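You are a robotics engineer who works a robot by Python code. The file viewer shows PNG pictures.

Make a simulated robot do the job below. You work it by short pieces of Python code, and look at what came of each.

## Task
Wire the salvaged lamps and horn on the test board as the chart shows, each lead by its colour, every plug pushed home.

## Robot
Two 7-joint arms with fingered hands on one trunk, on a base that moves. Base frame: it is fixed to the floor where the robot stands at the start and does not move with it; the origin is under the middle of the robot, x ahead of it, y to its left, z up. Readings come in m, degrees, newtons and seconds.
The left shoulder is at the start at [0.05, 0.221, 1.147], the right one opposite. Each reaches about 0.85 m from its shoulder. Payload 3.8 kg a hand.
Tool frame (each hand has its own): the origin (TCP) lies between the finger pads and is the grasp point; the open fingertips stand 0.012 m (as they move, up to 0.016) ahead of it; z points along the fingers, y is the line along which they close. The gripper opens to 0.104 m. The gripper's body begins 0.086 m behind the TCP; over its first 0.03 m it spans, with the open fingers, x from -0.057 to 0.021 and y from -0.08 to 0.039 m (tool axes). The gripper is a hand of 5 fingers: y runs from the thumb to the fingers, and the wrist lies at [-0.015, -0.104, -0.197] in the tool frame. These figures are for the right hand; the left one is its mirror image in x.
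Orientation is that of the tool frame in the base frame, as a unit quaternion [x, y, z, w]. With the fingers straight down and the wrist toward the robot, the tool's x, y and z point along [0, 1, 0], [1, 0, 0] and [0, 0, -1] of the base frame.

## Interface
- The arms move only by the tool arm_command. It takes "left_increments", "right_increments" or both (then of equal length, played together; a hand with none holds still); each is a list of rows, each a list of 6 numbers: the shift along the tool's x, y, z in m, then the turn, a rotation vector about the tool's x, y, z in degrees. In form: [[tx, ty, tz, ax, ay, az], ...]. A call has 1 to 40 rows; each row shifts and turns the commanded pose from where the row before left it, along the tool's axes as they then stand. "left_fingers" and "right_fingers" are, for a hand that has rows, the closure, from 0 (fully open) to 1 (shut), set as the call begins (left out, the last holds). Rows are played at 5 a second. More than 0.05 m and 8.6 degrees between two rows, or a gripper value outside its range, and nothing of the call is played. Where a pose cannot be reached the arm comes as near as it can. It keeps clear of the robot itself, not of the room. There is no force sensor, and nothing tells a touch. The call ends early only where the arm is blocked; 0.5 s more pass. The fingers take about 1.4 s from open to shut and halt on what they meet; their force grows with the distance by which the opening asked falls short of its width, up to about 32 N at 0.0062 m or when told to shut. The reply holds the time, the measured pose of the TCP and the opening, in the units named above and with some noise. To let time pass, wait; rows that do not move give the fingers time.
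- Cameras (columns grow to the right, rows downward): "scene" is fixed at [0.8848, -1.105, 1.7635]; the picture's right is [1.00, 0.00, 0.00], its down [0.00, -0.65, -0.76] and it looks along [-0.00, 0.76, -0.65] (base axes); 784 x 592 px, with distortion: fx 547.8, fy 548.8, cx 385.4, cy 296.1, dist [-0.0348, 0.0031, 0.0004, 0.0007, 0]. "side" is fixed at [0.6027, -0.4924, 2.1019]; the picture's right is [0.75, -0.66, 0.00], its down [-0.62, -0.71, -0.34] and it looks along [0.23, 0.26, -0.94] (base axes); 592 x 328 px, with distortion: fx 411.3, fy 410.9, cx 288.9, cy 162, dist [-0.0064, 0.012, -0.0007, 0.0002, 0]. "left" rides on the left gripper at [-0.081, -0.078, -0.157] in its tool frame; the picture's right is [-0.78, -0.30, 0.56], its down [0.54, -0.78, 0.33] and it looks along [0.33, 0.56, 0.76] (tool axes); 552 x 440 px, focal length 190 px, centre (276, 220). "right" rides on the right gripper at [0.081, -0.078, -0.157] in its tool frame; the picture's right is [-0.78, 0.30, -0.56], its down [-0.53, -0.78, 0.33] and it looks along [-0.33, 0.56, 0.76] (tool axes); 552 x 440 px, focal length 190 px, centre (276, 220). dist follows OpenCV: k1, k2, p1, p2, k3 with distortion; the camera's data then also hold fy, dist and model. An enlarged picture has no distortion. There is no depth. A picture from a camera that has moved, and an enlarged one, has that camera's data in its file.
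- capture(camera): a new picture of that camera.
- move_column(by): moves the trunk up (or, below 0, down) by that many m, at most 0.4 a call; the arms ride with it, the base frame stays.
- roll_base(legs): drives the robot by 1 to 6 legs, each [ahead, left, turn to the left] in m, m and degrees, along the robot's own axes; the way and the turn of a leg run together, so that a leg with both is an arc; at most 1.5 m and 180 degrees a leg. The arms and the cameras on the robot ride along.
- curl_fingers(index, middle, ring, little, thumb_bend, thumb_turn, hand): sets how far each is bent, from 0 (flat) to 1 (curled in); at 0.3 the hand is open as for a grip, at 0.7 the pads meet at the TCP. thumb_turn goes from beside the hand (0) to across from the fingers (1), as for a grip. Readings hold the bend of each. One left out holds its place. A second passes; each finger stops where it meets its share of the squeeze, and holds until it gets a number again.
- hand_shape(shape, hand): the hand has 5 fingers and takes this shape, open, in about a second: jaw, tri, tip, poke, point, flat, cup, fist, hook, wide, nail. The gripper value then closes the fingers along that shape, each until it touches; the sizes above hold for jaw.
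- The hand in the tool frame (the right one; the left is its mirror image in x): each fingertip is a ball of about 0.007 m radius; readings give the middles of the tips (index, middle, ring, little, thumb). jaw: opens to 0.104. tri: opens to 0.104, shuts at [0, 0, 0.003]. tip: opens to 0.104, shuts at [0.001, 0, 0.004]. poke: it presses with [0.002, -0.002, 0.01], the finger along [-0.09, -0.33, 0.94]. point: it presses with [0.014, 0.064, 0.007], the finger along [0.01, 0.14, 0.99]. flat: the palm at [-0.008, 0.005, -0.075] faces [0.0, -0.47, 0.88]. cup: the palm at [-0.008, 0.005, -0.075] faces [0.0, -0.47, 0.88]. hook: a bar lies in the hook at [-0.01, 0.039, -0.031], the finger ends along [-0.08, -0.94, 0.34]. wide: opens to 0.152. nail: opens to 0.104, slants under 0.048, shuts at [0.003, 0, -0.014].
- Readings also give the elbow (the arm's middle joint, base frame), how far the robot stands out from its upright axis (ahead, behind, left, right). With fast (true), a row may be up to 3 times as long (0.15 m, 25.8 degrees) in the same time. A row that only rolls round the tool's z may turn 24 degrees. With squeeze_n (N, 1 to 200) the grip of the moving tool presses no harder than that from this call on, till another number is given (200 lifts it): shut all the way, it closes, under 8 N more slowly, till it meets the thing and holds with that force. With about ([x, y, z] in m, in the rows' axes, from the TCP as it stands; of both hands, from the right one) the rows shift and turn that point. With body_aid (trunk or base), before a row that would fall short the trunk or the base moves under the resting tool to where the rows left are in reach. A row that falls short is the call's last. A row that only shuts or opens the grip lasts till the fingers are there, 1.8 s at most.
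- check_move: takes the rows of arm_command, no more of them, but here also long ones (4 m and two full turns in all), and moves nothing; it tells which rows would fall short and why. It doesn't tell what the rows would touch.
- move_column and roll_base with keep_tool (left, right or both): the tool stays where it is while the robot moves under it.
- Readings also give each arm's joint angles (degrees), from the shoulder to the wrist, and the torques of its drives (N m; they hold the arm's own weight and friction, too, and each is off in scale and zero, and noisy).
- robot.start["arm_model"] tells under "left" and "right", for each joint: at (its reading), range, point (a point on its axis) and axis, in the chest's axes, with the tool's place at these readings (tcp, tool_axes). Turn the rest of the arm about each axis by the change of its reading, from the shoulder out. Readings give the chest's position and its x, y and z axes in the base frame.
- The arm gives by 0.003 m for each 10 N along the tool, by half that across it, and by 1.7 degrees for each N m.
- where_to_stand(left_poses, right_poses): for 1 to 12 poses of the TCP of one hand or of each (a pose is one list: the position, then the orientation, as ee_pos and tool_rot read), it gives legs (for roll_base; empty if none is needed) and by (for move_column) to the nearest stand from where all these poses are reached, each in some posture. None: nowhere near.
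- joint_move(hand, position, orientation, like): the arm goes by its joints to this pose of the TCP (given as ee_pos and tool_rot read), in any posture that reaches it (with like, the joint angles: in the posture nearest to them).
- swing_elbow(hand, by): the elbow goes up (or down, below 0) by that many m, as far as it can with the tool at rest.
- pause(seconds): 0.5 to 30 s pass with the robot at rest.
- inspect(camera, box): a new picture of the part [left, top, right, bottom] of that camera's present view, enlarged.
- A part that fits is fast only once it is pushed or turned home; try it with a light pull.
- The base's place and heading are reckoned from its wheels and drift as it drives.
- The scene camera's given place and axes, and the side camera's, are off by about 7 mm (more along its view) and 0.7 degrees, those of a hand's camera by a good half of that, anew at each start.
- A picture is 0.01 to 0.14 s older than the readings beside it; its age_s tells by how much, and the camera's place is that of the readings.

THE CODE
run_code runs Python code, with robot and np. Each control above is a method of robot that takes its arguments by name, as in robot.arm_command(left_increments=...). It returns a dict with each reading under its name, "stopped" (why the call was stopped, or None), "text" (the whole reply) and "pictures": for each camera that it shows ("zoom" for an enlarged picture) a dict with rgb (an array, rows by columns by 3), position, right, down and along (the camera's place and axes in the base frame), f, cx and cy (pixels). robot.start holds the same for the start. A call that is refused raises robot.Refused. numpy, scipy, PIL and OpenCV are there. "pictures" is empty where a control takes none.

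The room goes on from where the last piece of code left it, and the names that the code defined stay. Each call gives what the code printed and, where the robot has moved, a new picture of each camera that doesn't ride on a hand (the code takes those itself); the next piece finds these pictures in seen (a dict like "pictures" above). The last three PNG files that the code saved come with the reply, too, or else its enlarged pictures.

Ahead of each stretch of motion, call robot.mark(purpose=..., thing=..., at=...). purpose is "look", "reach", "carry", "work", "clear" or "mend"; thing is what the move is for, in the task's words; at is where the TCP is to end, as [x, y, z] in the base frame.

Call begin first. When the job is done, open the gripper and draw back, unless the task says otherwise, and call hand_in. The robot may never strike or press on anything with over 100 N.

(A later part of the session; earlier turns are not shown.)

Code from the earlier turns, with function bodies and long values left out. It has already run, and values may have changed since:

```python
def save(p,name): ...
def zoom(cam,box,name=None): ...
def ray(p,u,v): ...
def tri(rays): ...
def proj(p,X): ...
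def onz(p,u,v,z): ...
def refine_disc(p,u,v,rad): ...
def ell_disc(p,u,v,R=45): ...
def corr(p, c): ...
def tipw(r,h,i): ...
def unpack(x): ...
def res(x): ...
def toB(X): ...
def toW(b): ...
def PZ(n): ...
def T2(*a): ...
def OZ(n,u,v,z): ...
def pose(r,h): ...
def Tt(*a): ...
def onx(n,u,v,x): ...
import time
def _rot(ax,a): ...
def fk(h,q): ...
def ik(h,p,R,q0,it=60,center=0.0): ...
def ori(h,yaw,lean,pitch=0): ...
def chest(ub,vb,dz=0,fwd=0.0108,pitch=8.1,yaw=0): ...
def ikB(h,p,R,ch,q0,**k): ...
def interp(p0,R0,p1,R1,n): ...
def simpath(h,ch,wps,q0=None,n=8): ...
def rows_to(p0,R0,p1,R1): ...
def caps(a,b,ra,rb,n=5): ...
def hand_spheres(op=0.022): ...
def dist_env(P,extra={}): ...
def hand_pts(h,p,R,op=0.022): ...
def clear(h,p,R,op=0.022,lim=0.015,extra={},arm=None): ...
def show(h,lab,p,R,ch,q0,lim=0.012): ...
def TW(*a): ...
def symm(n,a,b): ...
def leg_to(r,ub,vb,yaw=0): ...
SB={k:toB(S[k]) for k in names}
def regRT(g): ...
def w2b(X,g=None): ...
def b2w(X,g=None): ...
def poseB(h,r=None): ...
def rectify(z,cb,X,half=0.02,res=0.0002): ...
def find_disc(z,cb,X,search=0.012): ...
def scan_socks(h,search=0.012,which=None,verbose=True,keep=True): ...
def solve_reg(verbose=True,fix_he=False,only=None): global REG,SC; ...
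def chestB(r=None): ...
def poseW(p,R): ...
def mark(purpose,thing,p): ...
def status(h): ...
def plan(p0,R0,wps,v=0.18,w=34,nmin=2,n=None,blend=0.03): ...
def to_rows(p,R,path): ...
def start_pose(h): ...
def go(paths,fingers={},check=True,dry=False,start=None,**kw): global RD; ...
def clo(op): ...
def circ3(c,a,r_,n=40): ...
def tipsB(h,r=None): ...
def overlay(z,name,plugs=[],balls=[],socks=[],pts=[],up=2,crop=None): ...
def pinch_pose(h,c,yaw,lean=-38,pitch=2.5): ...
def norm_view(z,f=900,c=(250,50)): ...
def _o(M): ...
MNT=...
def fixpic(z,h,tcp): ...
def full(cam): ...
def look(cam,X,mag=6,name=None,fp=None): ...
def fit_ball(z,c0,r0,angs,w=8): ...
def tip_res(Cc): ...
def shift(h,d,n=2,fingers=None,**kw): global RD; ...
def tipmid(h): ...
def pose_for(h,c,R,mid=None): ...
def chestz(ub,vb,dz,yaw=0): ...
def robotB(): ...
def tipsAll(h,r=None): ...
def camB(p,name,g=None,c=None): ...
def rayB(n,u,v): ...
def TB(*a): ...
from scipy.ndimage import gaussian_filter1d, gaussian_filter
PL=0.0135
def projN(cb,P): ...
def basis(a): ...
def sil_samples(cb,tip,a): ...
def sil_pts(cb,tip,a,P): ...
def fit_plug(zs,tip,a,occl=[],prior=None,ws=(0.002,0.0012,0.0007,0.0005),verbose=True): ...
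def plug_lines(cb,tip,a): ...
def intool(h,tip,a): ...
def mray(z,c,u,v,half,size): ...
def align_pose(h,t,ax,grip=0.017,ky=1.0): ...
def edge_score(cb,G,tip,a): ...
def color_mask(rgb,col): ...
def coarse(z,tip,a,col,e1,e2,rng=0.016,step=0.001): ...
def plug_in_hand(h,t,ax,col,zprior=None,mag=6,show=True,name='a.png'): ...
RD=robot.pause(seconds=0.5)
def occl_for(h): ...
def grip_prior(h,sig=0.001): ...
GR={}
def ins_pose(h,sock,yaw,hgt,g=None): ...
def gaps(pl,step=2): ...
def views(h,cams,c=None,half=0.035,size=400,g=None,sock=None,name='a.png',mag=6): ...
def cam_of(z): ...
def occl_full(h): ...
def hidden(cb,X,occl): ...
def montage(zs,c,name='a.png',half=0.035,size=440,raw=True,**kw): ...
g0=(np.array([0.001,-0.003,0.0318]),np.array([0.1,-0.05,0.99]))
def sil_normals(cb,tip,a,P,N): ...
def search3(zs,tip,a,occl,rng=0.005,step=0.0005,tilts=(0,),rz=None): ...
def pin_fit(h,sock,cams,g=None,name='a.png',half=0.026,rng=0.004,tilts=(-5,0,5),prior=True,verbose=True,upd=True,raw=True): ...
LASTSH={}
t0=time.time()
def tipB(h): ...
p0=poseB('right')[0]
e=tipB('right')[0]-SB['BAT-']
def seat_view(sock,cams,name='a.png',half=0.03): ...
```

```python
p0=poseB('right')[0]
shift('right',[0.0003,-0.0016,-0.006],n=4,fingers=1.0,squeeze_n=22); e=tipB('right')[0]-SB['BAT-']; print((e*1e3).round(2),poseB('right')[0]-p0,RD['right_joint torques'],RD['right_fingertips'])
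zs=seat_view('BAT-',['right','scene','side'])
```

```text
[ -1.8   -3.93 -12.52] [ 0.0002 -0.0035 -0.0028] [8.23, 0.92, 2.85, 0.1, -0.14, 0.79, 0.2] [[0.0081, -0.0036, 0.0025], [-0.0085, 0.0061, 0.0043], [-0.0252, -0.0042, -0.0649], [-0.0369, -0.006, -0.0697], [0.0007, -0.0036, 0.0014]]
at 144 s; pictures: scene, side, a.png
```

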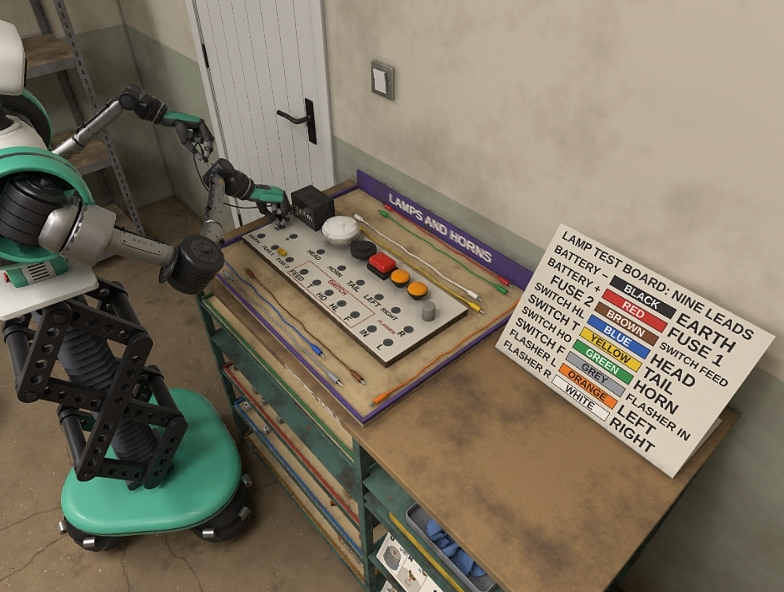

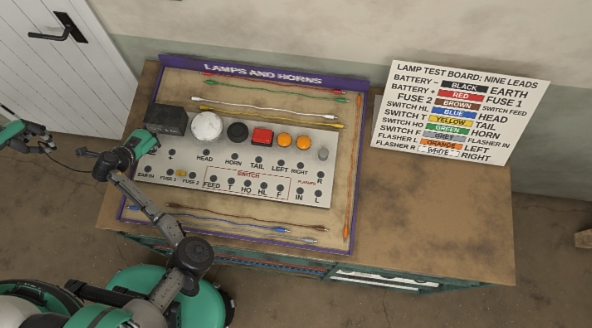

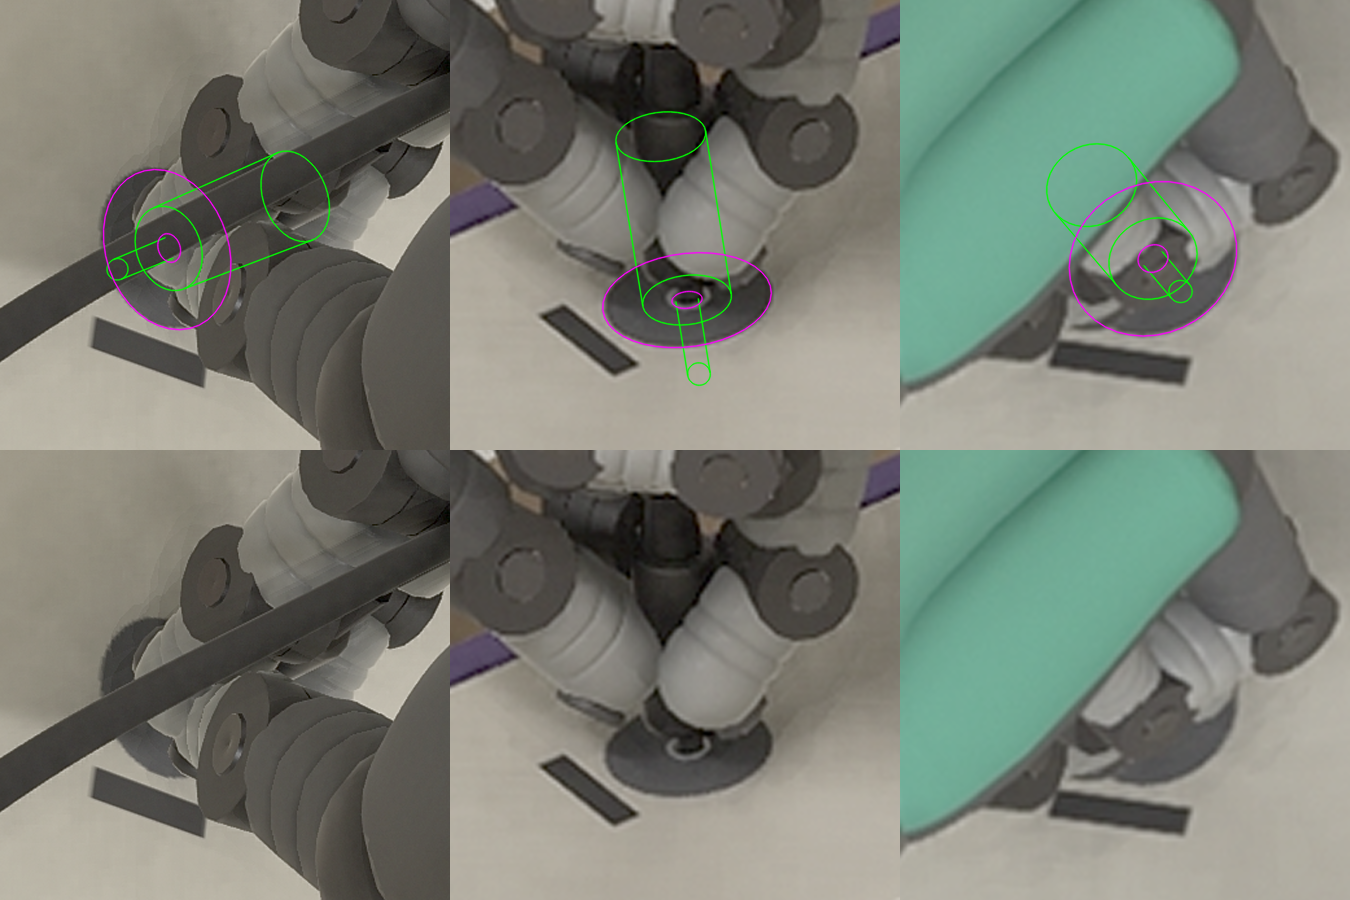

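```python
mark('mend','black lead in BATTERY - (not yet home)',poseB('right')[0]+[0,0,0.008])
shift('right',[0,0.001,0.008],n=2,fingers=1.0,squeeze_n=5); print((tipB('right')[0]-SB['BAT-'])*1e3,RD['right_joint torques'],RD['right_fingertips'])
shift('right',[0,0,0],n=1,fingers=clo(0.026)); print((tipB('right')[0]-SB['BAT-'])*1e3,RD['right_joint torques'],RD['right_fingertips'])
zs=seat_view('BAT-',['right','scene','side'])
```

```text
[ -0.8385  -3.3628 -14.1287] [15.87, -0.26, 7.22, 2.56, -1.87, 0.71, 0.1] [[0.0066, -0.0039, 0.0015], [-0.0093, 0.0062, 0.0041], [-0.0252, -0.0042, -0.0649], [-0.0369, -0.006, -0.0697], [-0.0012, -0.0067, 0.002]]
[  0.9577  -0.6733 -15.2269] [14.3, -2.34, 5.99, 4.46, -0.84, 0.3, 0.07] [[0.0093, 0.0213, 0.0041], [-0.0079, 0.0202, 0.0039], [-0.0246, -0.0073, -0.0545], [-0.0365, -0.0082, -0.0625], [0.0003, -0.0207, 0.0029]]
at 147 s; pictures: scene, side, a.png
```

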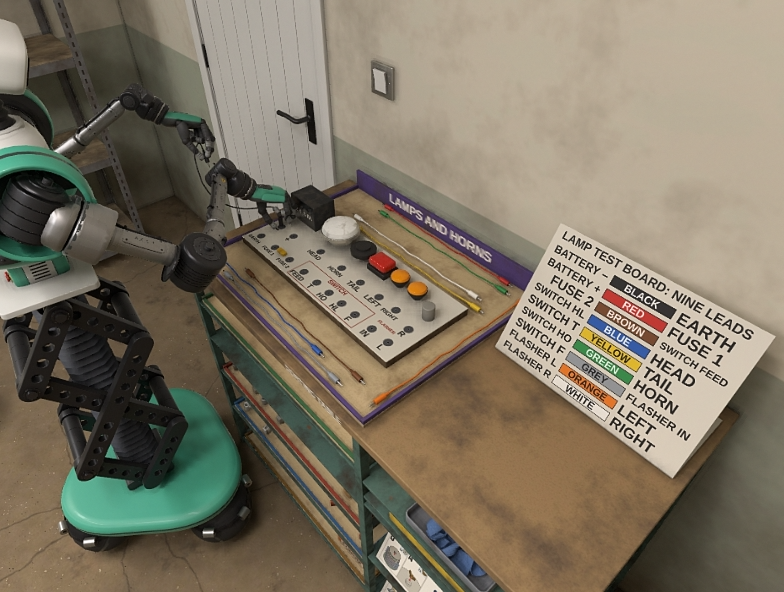

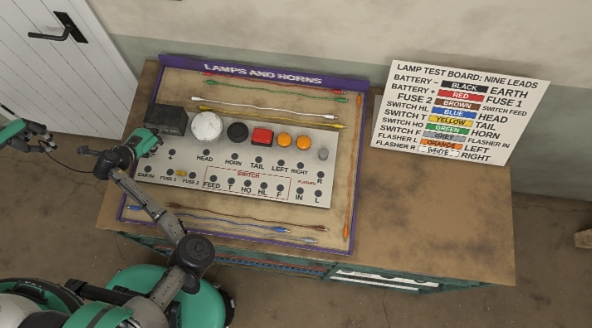

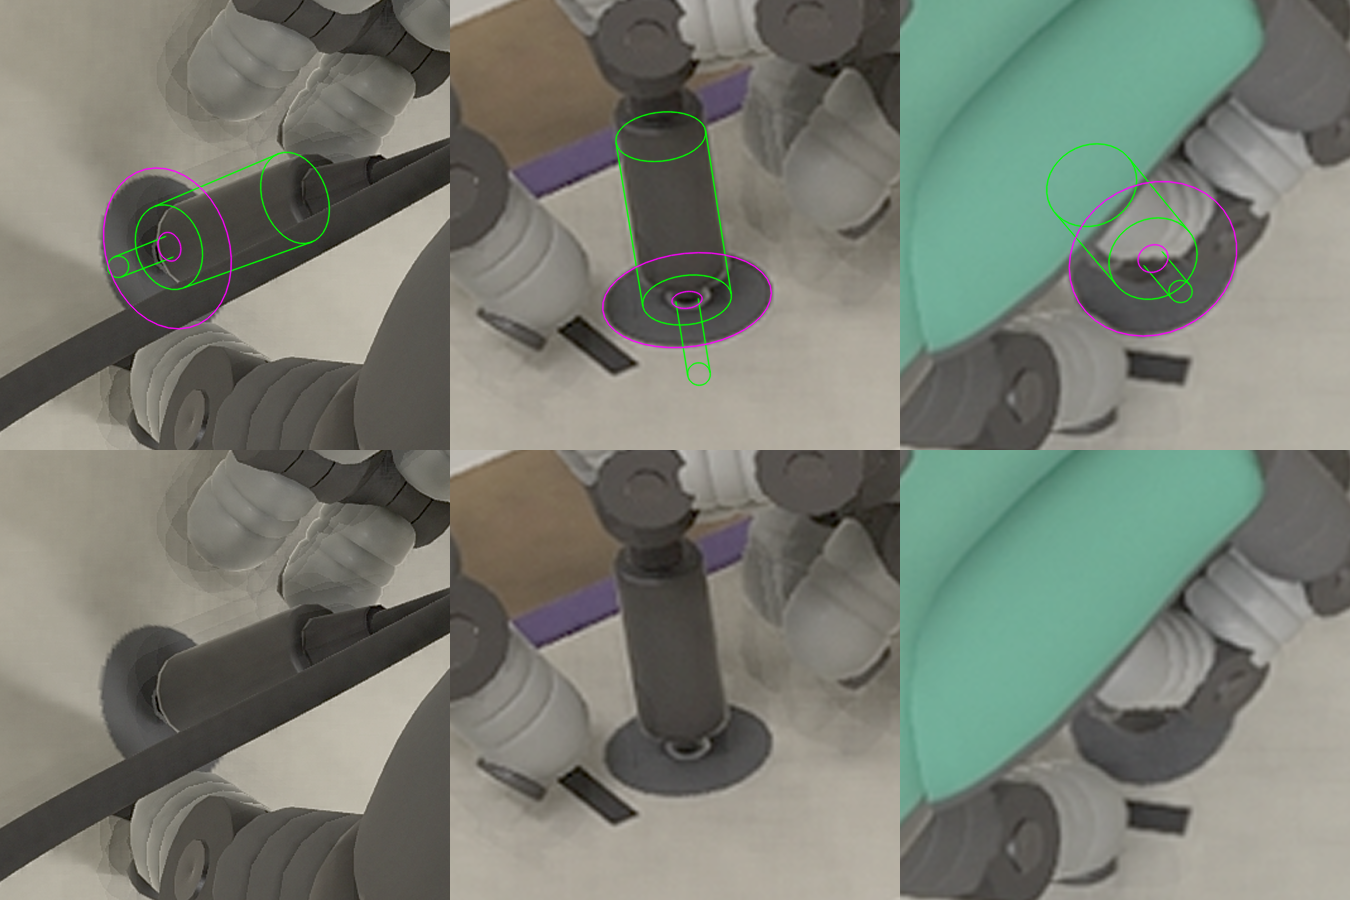

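```python
def neck_pose(h,sock,yaw,hgt,c=(0,-0.002,0.0035),R=None):
    R=ori(h,yaw,0) if R is None else R; return SB[sock]+[0,0,hgt]-R@np.array(c),R
mark('work','black lead: press the plug home in BATTERY -',neck_pose('right','BAT-',-10,0.028)[0])
p,R=poseB('right')
go({'right':[neck_pose('right','BAT-',-10,0.039,R=R)]},v=0.04,check=False)
shift('right',[0,0,0],n=1,fingers=1.0,squeeze_n=8); status('right'); print(RD['right_fingertips'],RD['right_joint torques'],[((t-SB['BAT-'])*1e3).round(1) for t in np.array(tipsAll('right'))[[0,1,4]]])
zs=seat_view('BAT-',['right','scene','left'],half=0.04)
```

```text
right p [-0.0012  0.0655  0.9581] q [51.9, 15.2, -65.7, 90.0, 8.5, -85.3, 64.1] elb [ 0.237 -0.253  1.105] op 0.0022 tips [0.0086, 0.0044, 0.0034] [0.0007, -0.0086, 0.003] stop None
[[0.0086, 0.0044, 0.0034], [-0.01, 0.0047, 0.0036], [-0.0252, -0.0064, -0.0562], [-0.0365, -0.0082, -0.0625], [0.0007, -0.0086, 0.003]] [15.04, -1.4, 6.49, 4.65, -1.24, 0.45, 0.11] [array([-7.3,  7. , 39.9]), array([11. ,  4. , 41.5]), array([-1.8, -7.2, 39.4])]
at 150 s; pictures: scene, side, a.png
```

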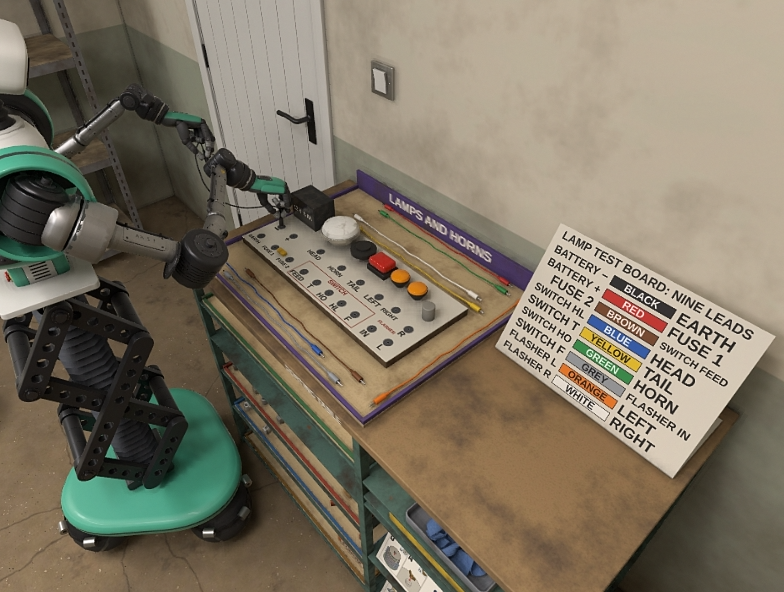

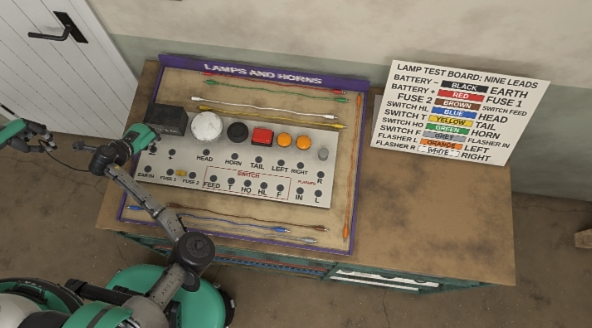

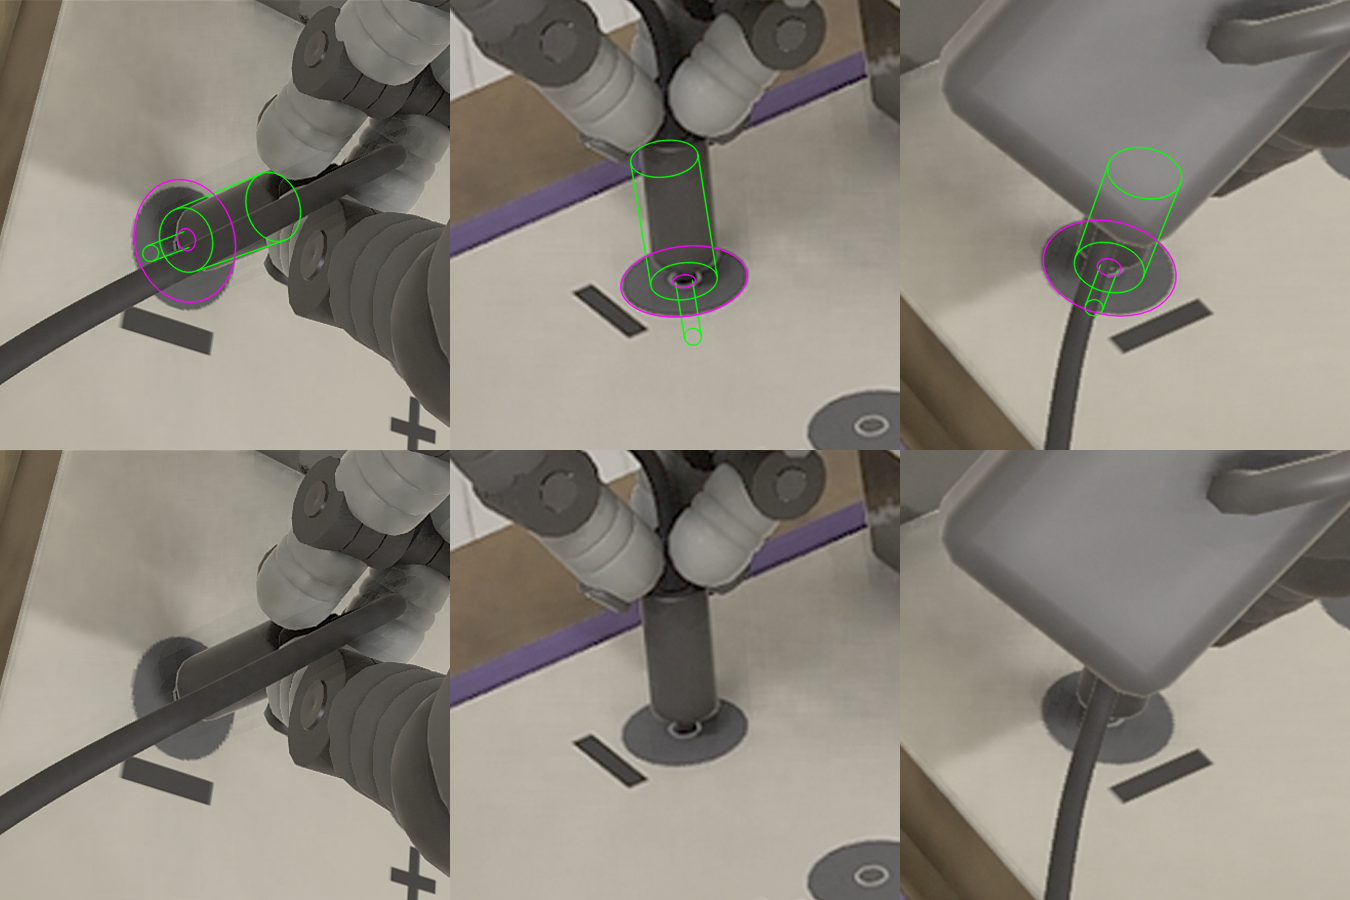

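```python
def gap(sock,cam='scene',z=None,rng=(-0.001,0.009)):
    """height of the plug's front face over the board, from its outline in one view"""
    X=SB[sock]; z=z or look(cam,X+[0,0,0.01],6); return z
def tq(h): return np.array(RD[h+'_joint torques'])
def force(h,t0):
    """rough force at the tool (board axes) from the change of the drive torques"""
    c,Rc=chestB(); pp,RR,P,A=fk(h,RD[h+'_joint angles']); J=np.cross(A,pp-P)[:6]
    return Rc@np.linalg.lstsq(J,-(tq(h)-t0)[:6],rcond=None)[0]
T0=np.array([14.5,-2.1,6.1,4.5,-0.85,0.32,0.07]); ims=[]
for i,d in enumerate([[-0.001,-0.0022,-0.006],[0,0,-0.005],[0,0,-0.005]]):
    shift('right',d,n=2); print(poseB('right')[0],force('right',T0).round(1),[((t-SB['BAT-'])*1e3).round(1) for t in np.array(tipsAll('right'))[[0,1,4]]])
    ims.append(look('scene',SB['BAT-']+[0,0,0.015],6))
montage(ims,SB['BAT-']+[0,0,0.015],half=0.03,size=450,plugs=[(SB['BAT-']-[0,0,PL],[0,0,-1])])
```

```text
[-0.0029  0.0646  0.9552] [-1.1 -0.8  6.4] [array([-9. ,  6.1, 37.1]), array([ 8.3,  0.7, 39.6]), array([-2.1, -3. , 37.8])]
[-0.0031  0.0648  0.9548] [-0.3 -2.  13.8] [array([-9.3,  6.3, 36.8]), array([ 8.1,  0.9, 39.2]), array([-2.3, -2.8, 37.4])]
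[-0.0039  0.0632  0.9525] [-0.6 -3.3 15.2] [array([-10.7,   3.8,  35. ]), array([ 6.4, -0.7, 38.3]), array([-3.5, -4.2, 37.1])]
at 152 s; pictures: scene, side, a.png
```

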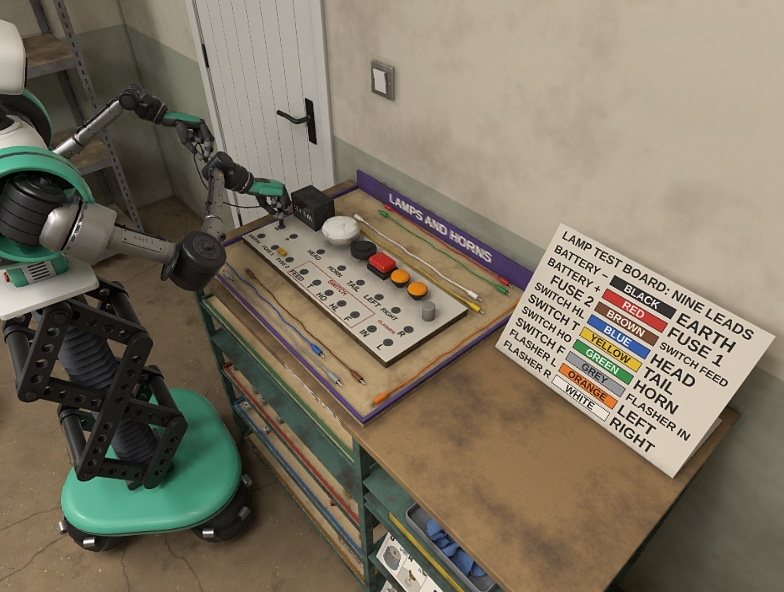

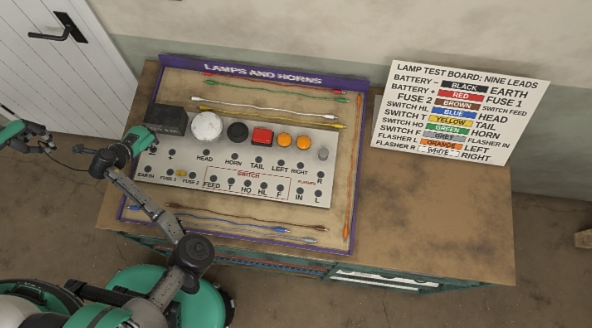

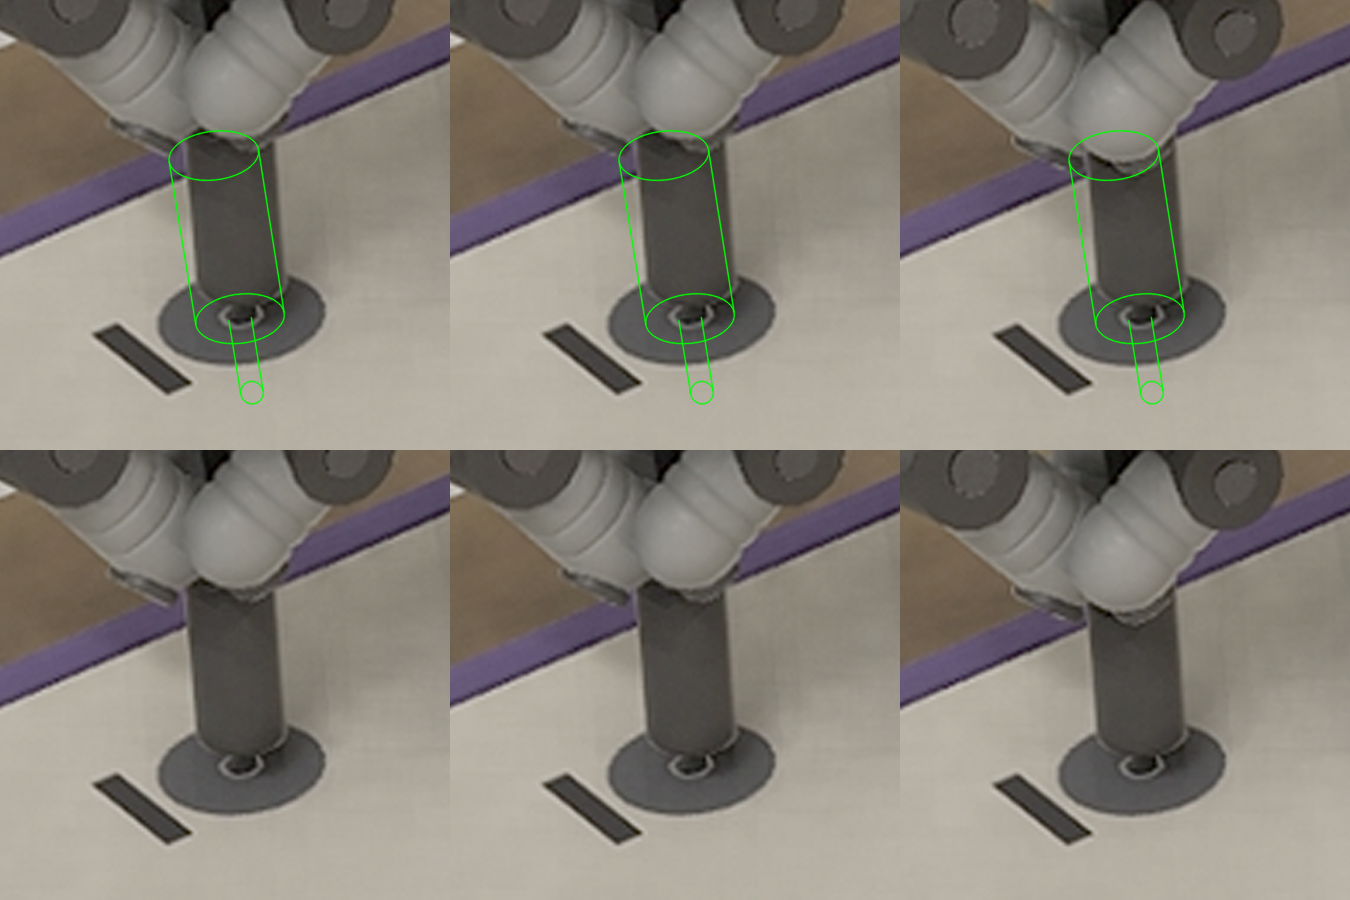

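```python
shift('right',[0.001,0.0015,0.011],n=2,fingers=clo(0.026)); status('right'); print(force('right',T0))
shift('right',[0,0,0],n=1)
def free_fit(sock,cams,h=None,gap0=0.005,name='a.png',rng=0.003):
    X=SB[sock]; zs=[]
    for k in cams:
        z=look(k,X+[0,0,0.015],6 if k in('scene','side') else 5)
        if k in MNT:
            f=find_disc(z,cam_of(z),X,0.003)
            if f is not None and f[2]>=45 and abs(f[3]-0.0112)<0.0003: z['shift']=X-f[0]; print(k,'shift',z['shift']*1e3,f[2])
        zs.append(z)
    OC=[np.r_[o[:3],o[3]-0.001] for o in occl_full(h)] if h else []
    OC.append(np.r_[X-[0,0,0.006],0.006])
    tip=X+[0,0,gap0-PL]; a=np.array([0,0,-1.])
    tip,a,_=search3(zs,tip,a,OC,0.001,tilts=(-4,0,4),rz=0.006)
    def pr(t,a): q=t-a*(t[2]-(X[2]-0.004))/a[2]; return (q-X)[:2]/0.0003
    tip,a=fit_plug(zs,tip,a,occl=OC,prior=pr,ws=(0.0008,0.0005,0.0005)); g=(tip-a*PL)[2]-X[2]
    print(sock,'gap %.1f mm'%(g*1e3),'lean (u,v) deg',np.degrees(-a[:2]).round(1))
    if name: montage(zs,X+[0,0,0.015],name=name,half=0.03,size=min(450,1400//len(zs)),plugs=[(tip,a)],socks=[X])
    return g,a
free_fit('BAT-',['right','scene','left'],'right');
```

```text
right p [-0.0001  0.0663  0.9519] q [51.2, 15.3, -65.7, 90.1, 7.8, -85.0, 64.2] elb [ 0.239 -0.255  1.101] op 0.0267 tips [0.0093, 0.0212, 0.0036] [-0.0006, -0.0218, 0.0026] stop None
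[ 0.8758 -1.4586  1.1005]
right shift [ 0.2042 -0.4309  0.    ] 67
fit n [36, 40, 1] inl 0.94
BAT- gap 4.7 mm lean (u,v) deg [0.1 0.9]
at 153 s; pictures: scene, side, a.png
```

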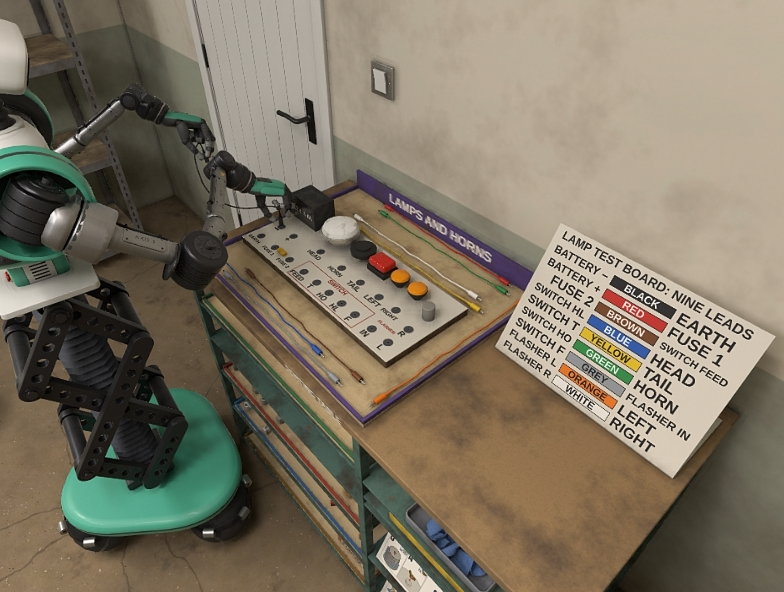

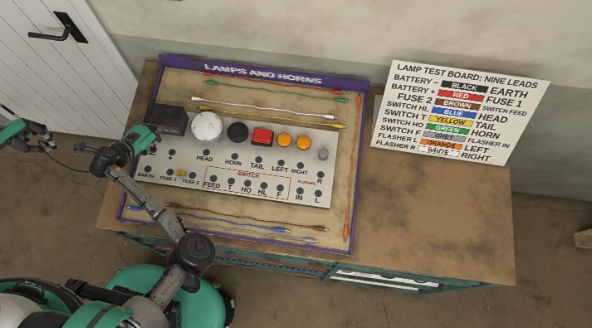

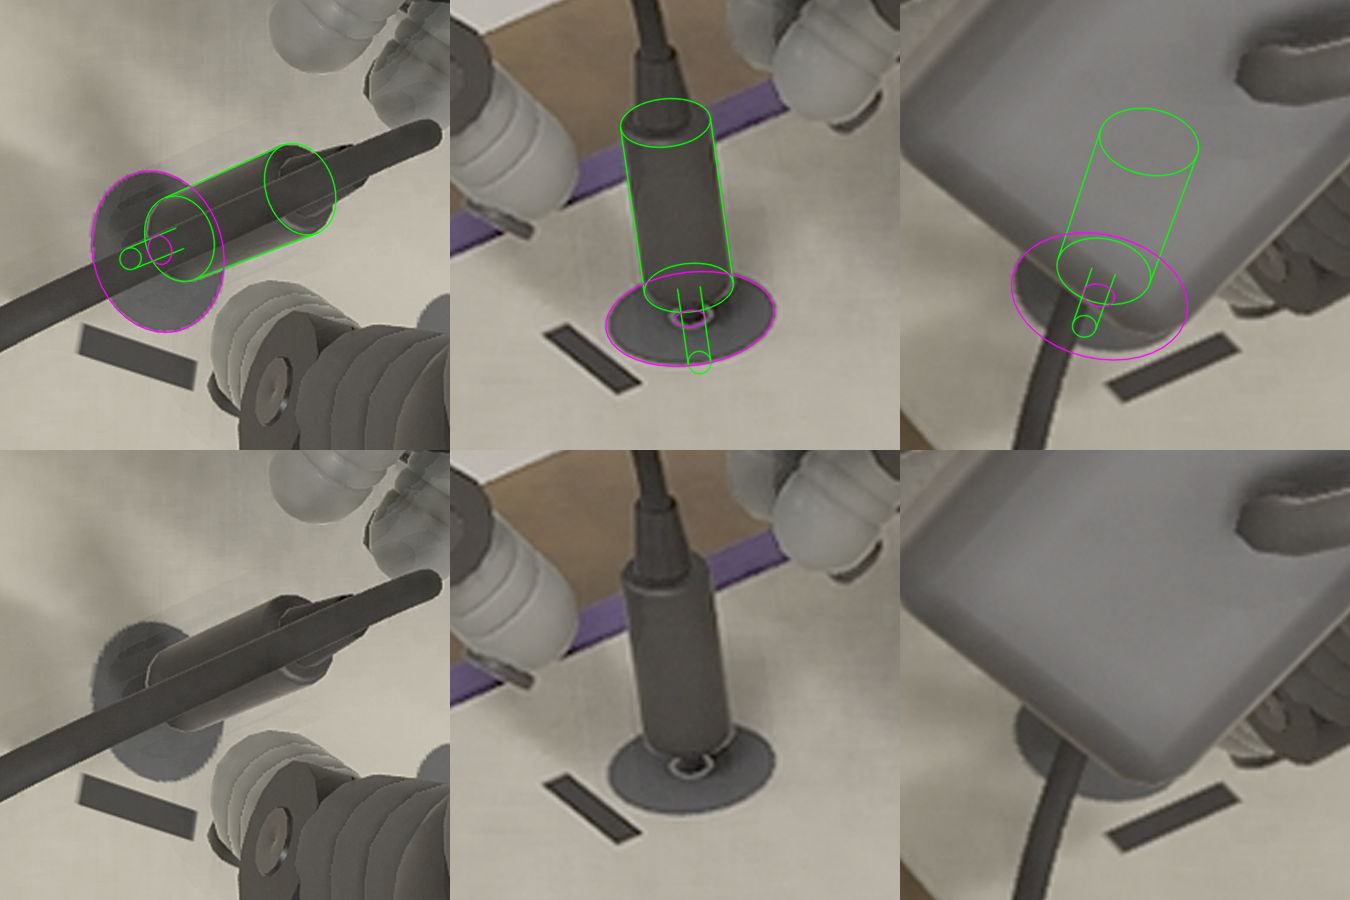

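```python
Rv=ori('right',-10,0)
go({'right':[neck_pose('right','BAT-',-10,0.026,c=(0,-0.002,0.0035),R=Rv)]},v=0.03,w=10,check=False)
T0=tq('right'); print(T0)
shift('right',[0,0,0],n=1,fingers=1.0,squeeze_n=5); status('right')
def tipsrel(h,sock): return [((t-SB[sock])*1e3).round(1).tolist() for t in np.array(tipsAll(h))[[0,1,4]]]
print(force('right',T0).round(1),tipsrel('right','BAT-'))
free_fit('BAT-',['right','scene','left'],'right');
```

```text
[15.26 -2.38  5.89  4.77 -0.65  0.35  0.04]
right p [-0.0027  0.0665  0.945 ] q [50.5, 15.1, -60.7, 87.1, 16.4, -82.6, 61.1] elb [ 0.239 -0.258  1.103] op 0.0027 tips [0.0082, 0.0083, 0.0032] [0.0005, -0.0125, 0.0036] stop None
[-0.8 -0.4  0.2] [[-8.2, 11.4, 27.2], [8.6, 8.9, 26.5], [-4.2, -10.5, 26.8]]
right shift [1.4015 0.0746 0.    ] 50
left shift [-0.8256 -0.8386  0.    ] 58
fit n [19, 27, 19] inl 0.93
BAT- gap 5.0 mm lean (u,v) deg [1.3 1.3]
at 157 s; pictures: scene, side, a.png
```

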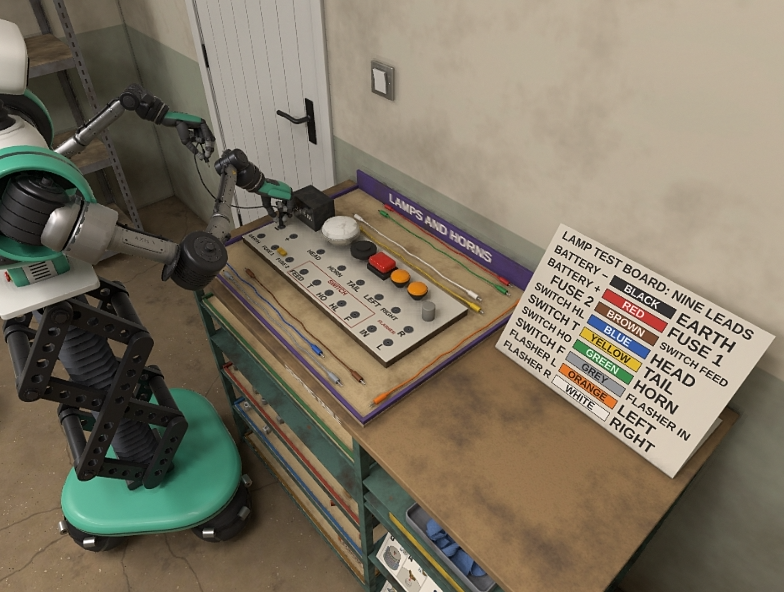

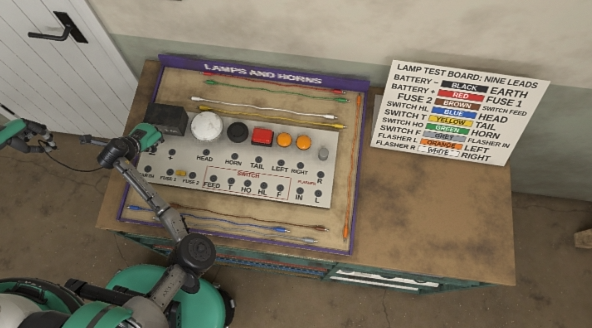

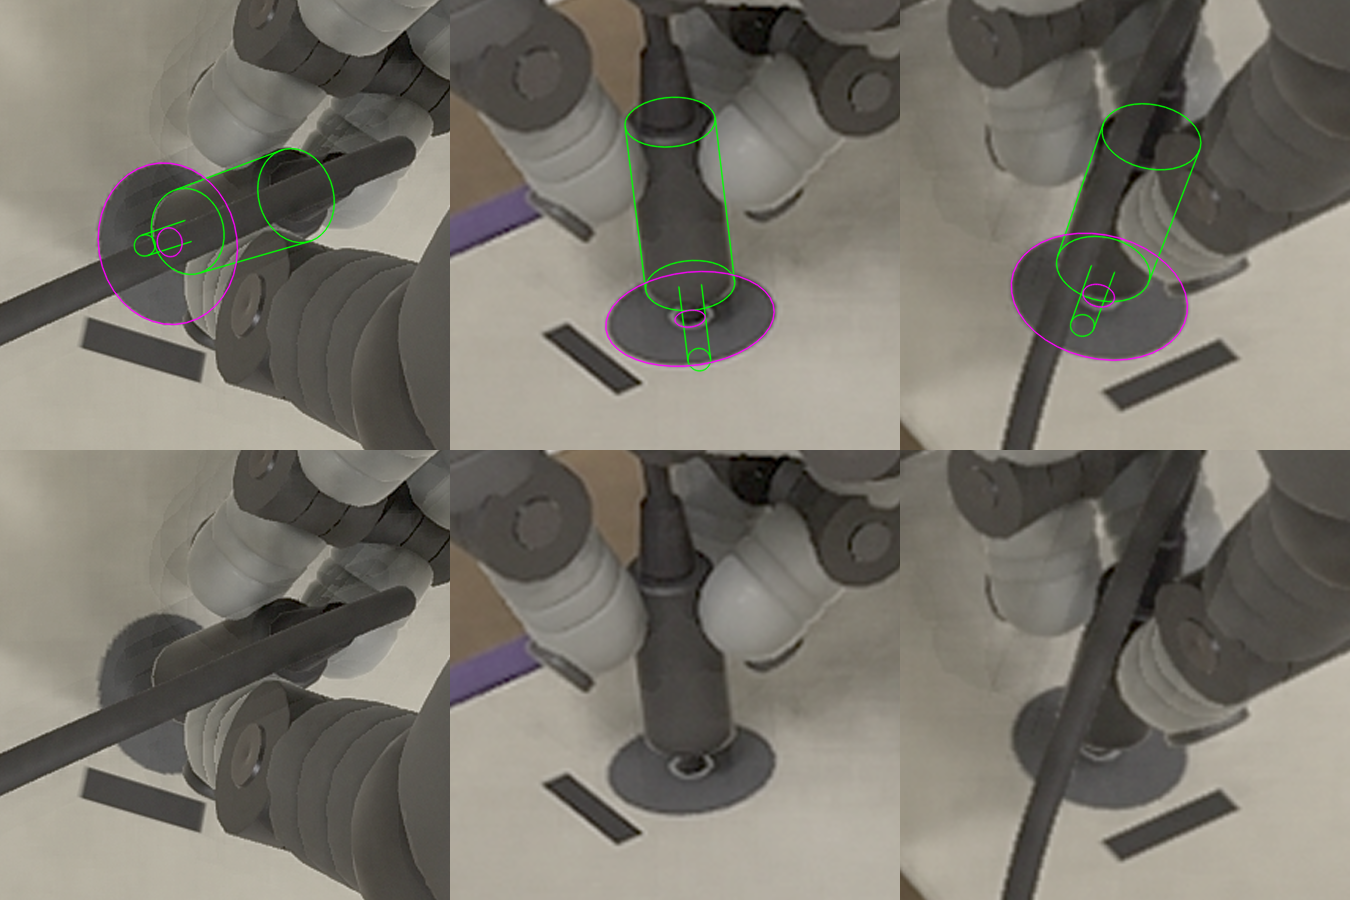

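```python
ims=[]
for i,d in enumerate([[0.001,-0.0005,-0.004],[0,0,-0.004],[0,0,-0.004]]):
    if i==0: shift('right',d,n=2,fingers=1.0,squeeze_n=10)
    else: shift('right',d,n=2)
    print(poseB('right')[0],force('right',T0).round(1),tipsrel('right','BAT-'))
    free_fit('BAT-',['right','scene','left'],'right',name=None)
    ims.append(look('scene',SB['BAT-']+[0,0,0.015],6))
montage(ims,SB['BAT-']+[0,0,0.015],half=0.03,size=450,plugs=[(SB['BAT-']-[0,0,PL],[0,0,-1])])
```

```text
[-0.0024  0.0665  0.9442] [-1.   0.4  5.8] [[-8.3, 10.2, 25.3], [9.0, 7.3, 25.7], [-3.3, -8.3, 26.7]]
right shift [ 1.0407 -0.8074  0.    ] 49
left shift [-1.5207 -0.3894  0.    ] 58
fit n [14, 21, 19] inl 0.92
BAT- gap 5.0 mm lean (u,v) deg [2.7 1.6]
[-0.002   0.0659  0.9429] [-1.8 -0.3 10.2] [[-8.6, 8.4, 24.8], [9.4, 6.7, 24.4], [-2.9, -8.9, 25.4]]
right shift [ 0.9209 -0.1416  0.    ] 52
left shift [-0.583  -1.0709  0.    ] 58
fit n [12, 21, 14] inl 0.96
BAT- gap 4.7 mm lean (u,v) deg [2.7 1.9]
[-0.0012  0.0647  0.9385] [-0.9 -0.3  9.5] [[-7.8, 7.2, 20.4], [10.4, 4.5, 21.7], [-2.1, -10.1, 21.0]]
left shift [-0.6103 -1.1033  0.    ] 54
fit n [8, 11, 5] inl 0.90
BAT- gap 1.1 mm lean (u,v) deg [3.9 0.9]
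at 160 s; pictures: scene, side, a.png
```

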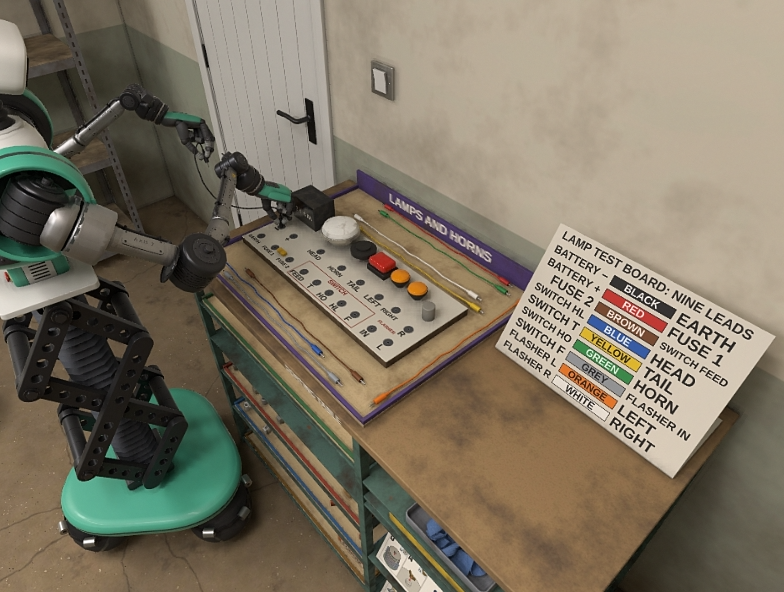

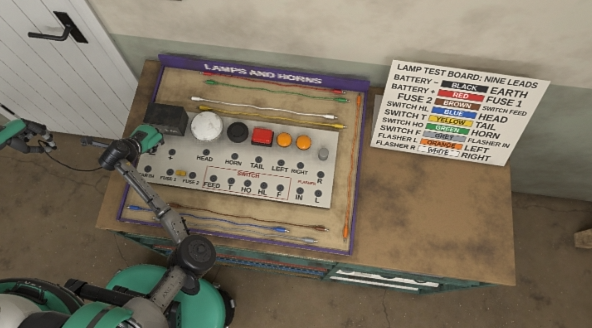

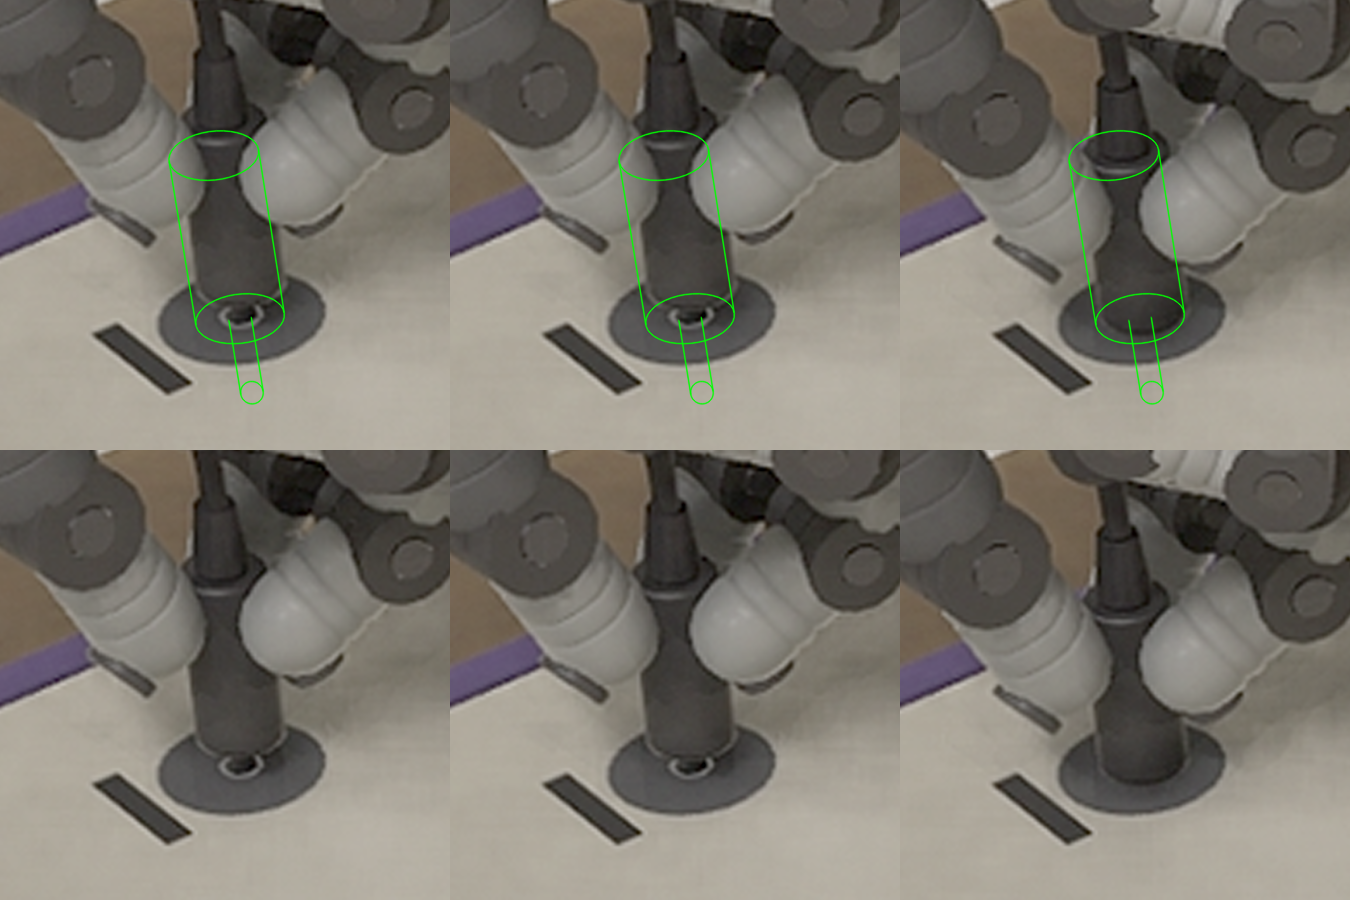

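```python
ims=[]
for i,d in enumerate([[-0.001,0,-0.003],[0,0,-0.002]]):
    shift('right',d,n=2)
    print(poseB('right')[0],force('right',T0).round(1),tipsrel('right','BAT-'))
    free_fit('BAT-',['right','scene','left'],'right',name=None,gap0=0.001)
    ims.append(look('scene',SB['BAT-']+[0,0,0.015],6))
montage(ims,SB['BAT-']+[0,0,0.015],half=0.03,size=450,plugs=[(SB['BAT-']-[0,0,PL],[0,0,-1])])
```

```text
[-0.0011  0.0648  0.9374] [ 0.5  0.3 11.8] [[-7.7, 7.2, 19.3], [10.5, 4.6, 20.6], [-2.1, -10.0, 19.9]]
left shift [-0.6627 -1.0676  0.    ] 52
fit n [6, 8, 2] inl 1.00
BAT- gap 0.4 mm lean (u,v) deg [3.9 1. ]
[-0.0018  0.0647  0.9364] [ 2.  -0.9 14.2] [[-8.3, 7.1, 18.3], [8.5, 3.5, 18.8], [-2.7, -10.1, 18.8]]
left shift [0.8226 0.3034 0.    ] 46
fit n [3, 9] inl 0.89
BAT- gap 0.3 mm lean (u,v) deg [-2.   2.2]
at 161 s; pictures: scene, side, a.png
```

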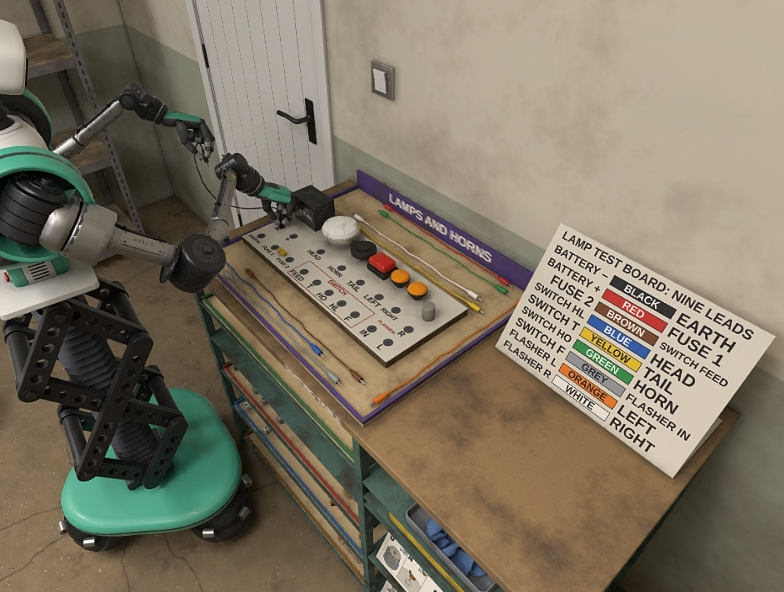

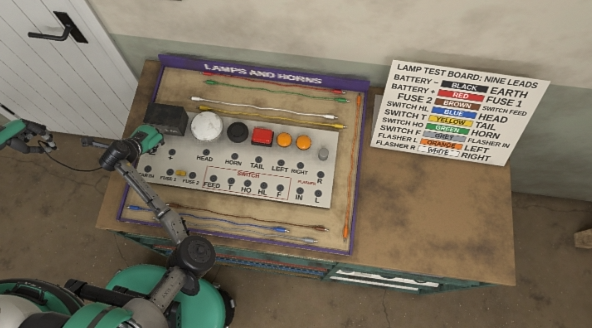

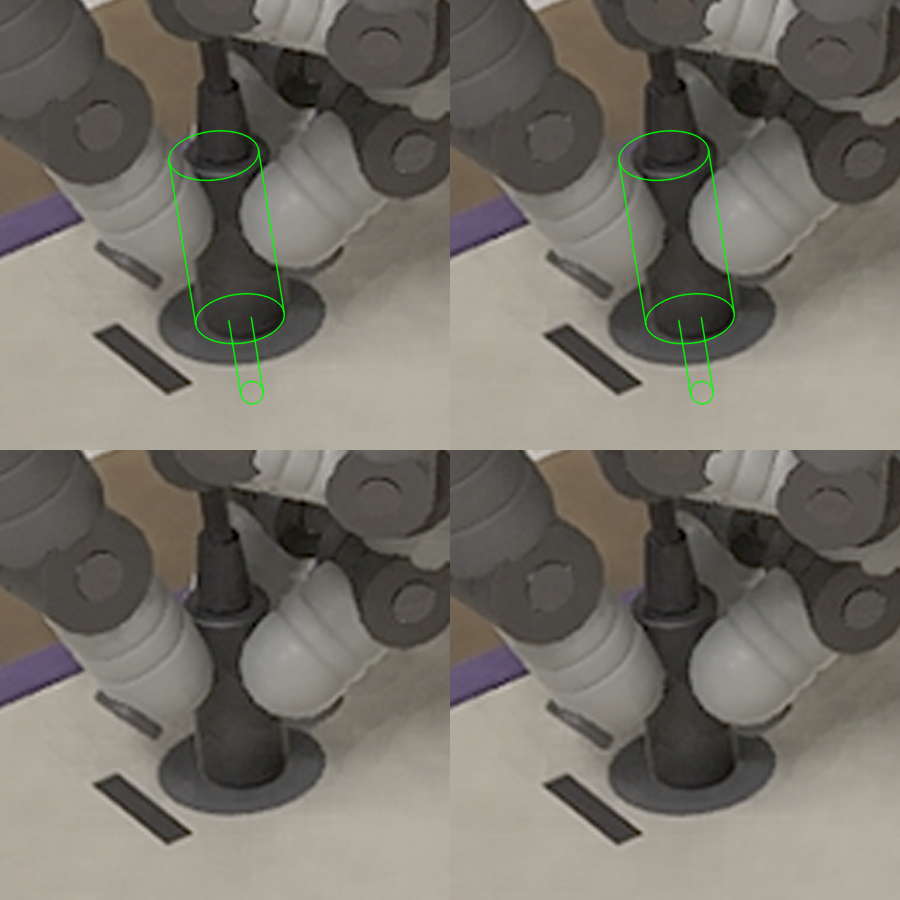

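```python
mark('work','black lead: light pull on the plug in BATTERY -',poseB('right')[0]+[0,0,0.002])
shift('right',[0,0,0.0098],n=3,fingers=1.0,squeeze_n=6); print(poseB('right')[0],force('right',T0).round(1),tipsrel('right','BAT-'))
mark('clear','black lead in BATTERY -',[0.16,0.0,1.08])
shift('right',[0,0,0],n=1,fingers=clo(0.026)); print(poseB('right')[0],force('right',T0).round(1))
free_fit('BAT-',['right','scene','left'],'right',gap0=0.001);
```

```text
[-0.0016  0.0648  0.9376] [ 0.  -1.7  0.8] [[-8.5, 8.3, 18.9], [9.6, 5.6, 19.0], [-1.1, -11.5, 20.4]]
[-0.0017  0.065   0.9378] [-0.5  0.3  0.5]
right shift [0.4415 0.6779 0.    ] 54
left shift [-0.4888 -1.6162  0.    ] 48
fit n [21, 29, 20] inl 0.94
BAT- gap -0.6 mm lean (u,v) deg [1.6 1.3]
at 164 s; pictures: scene, side, a.png
```

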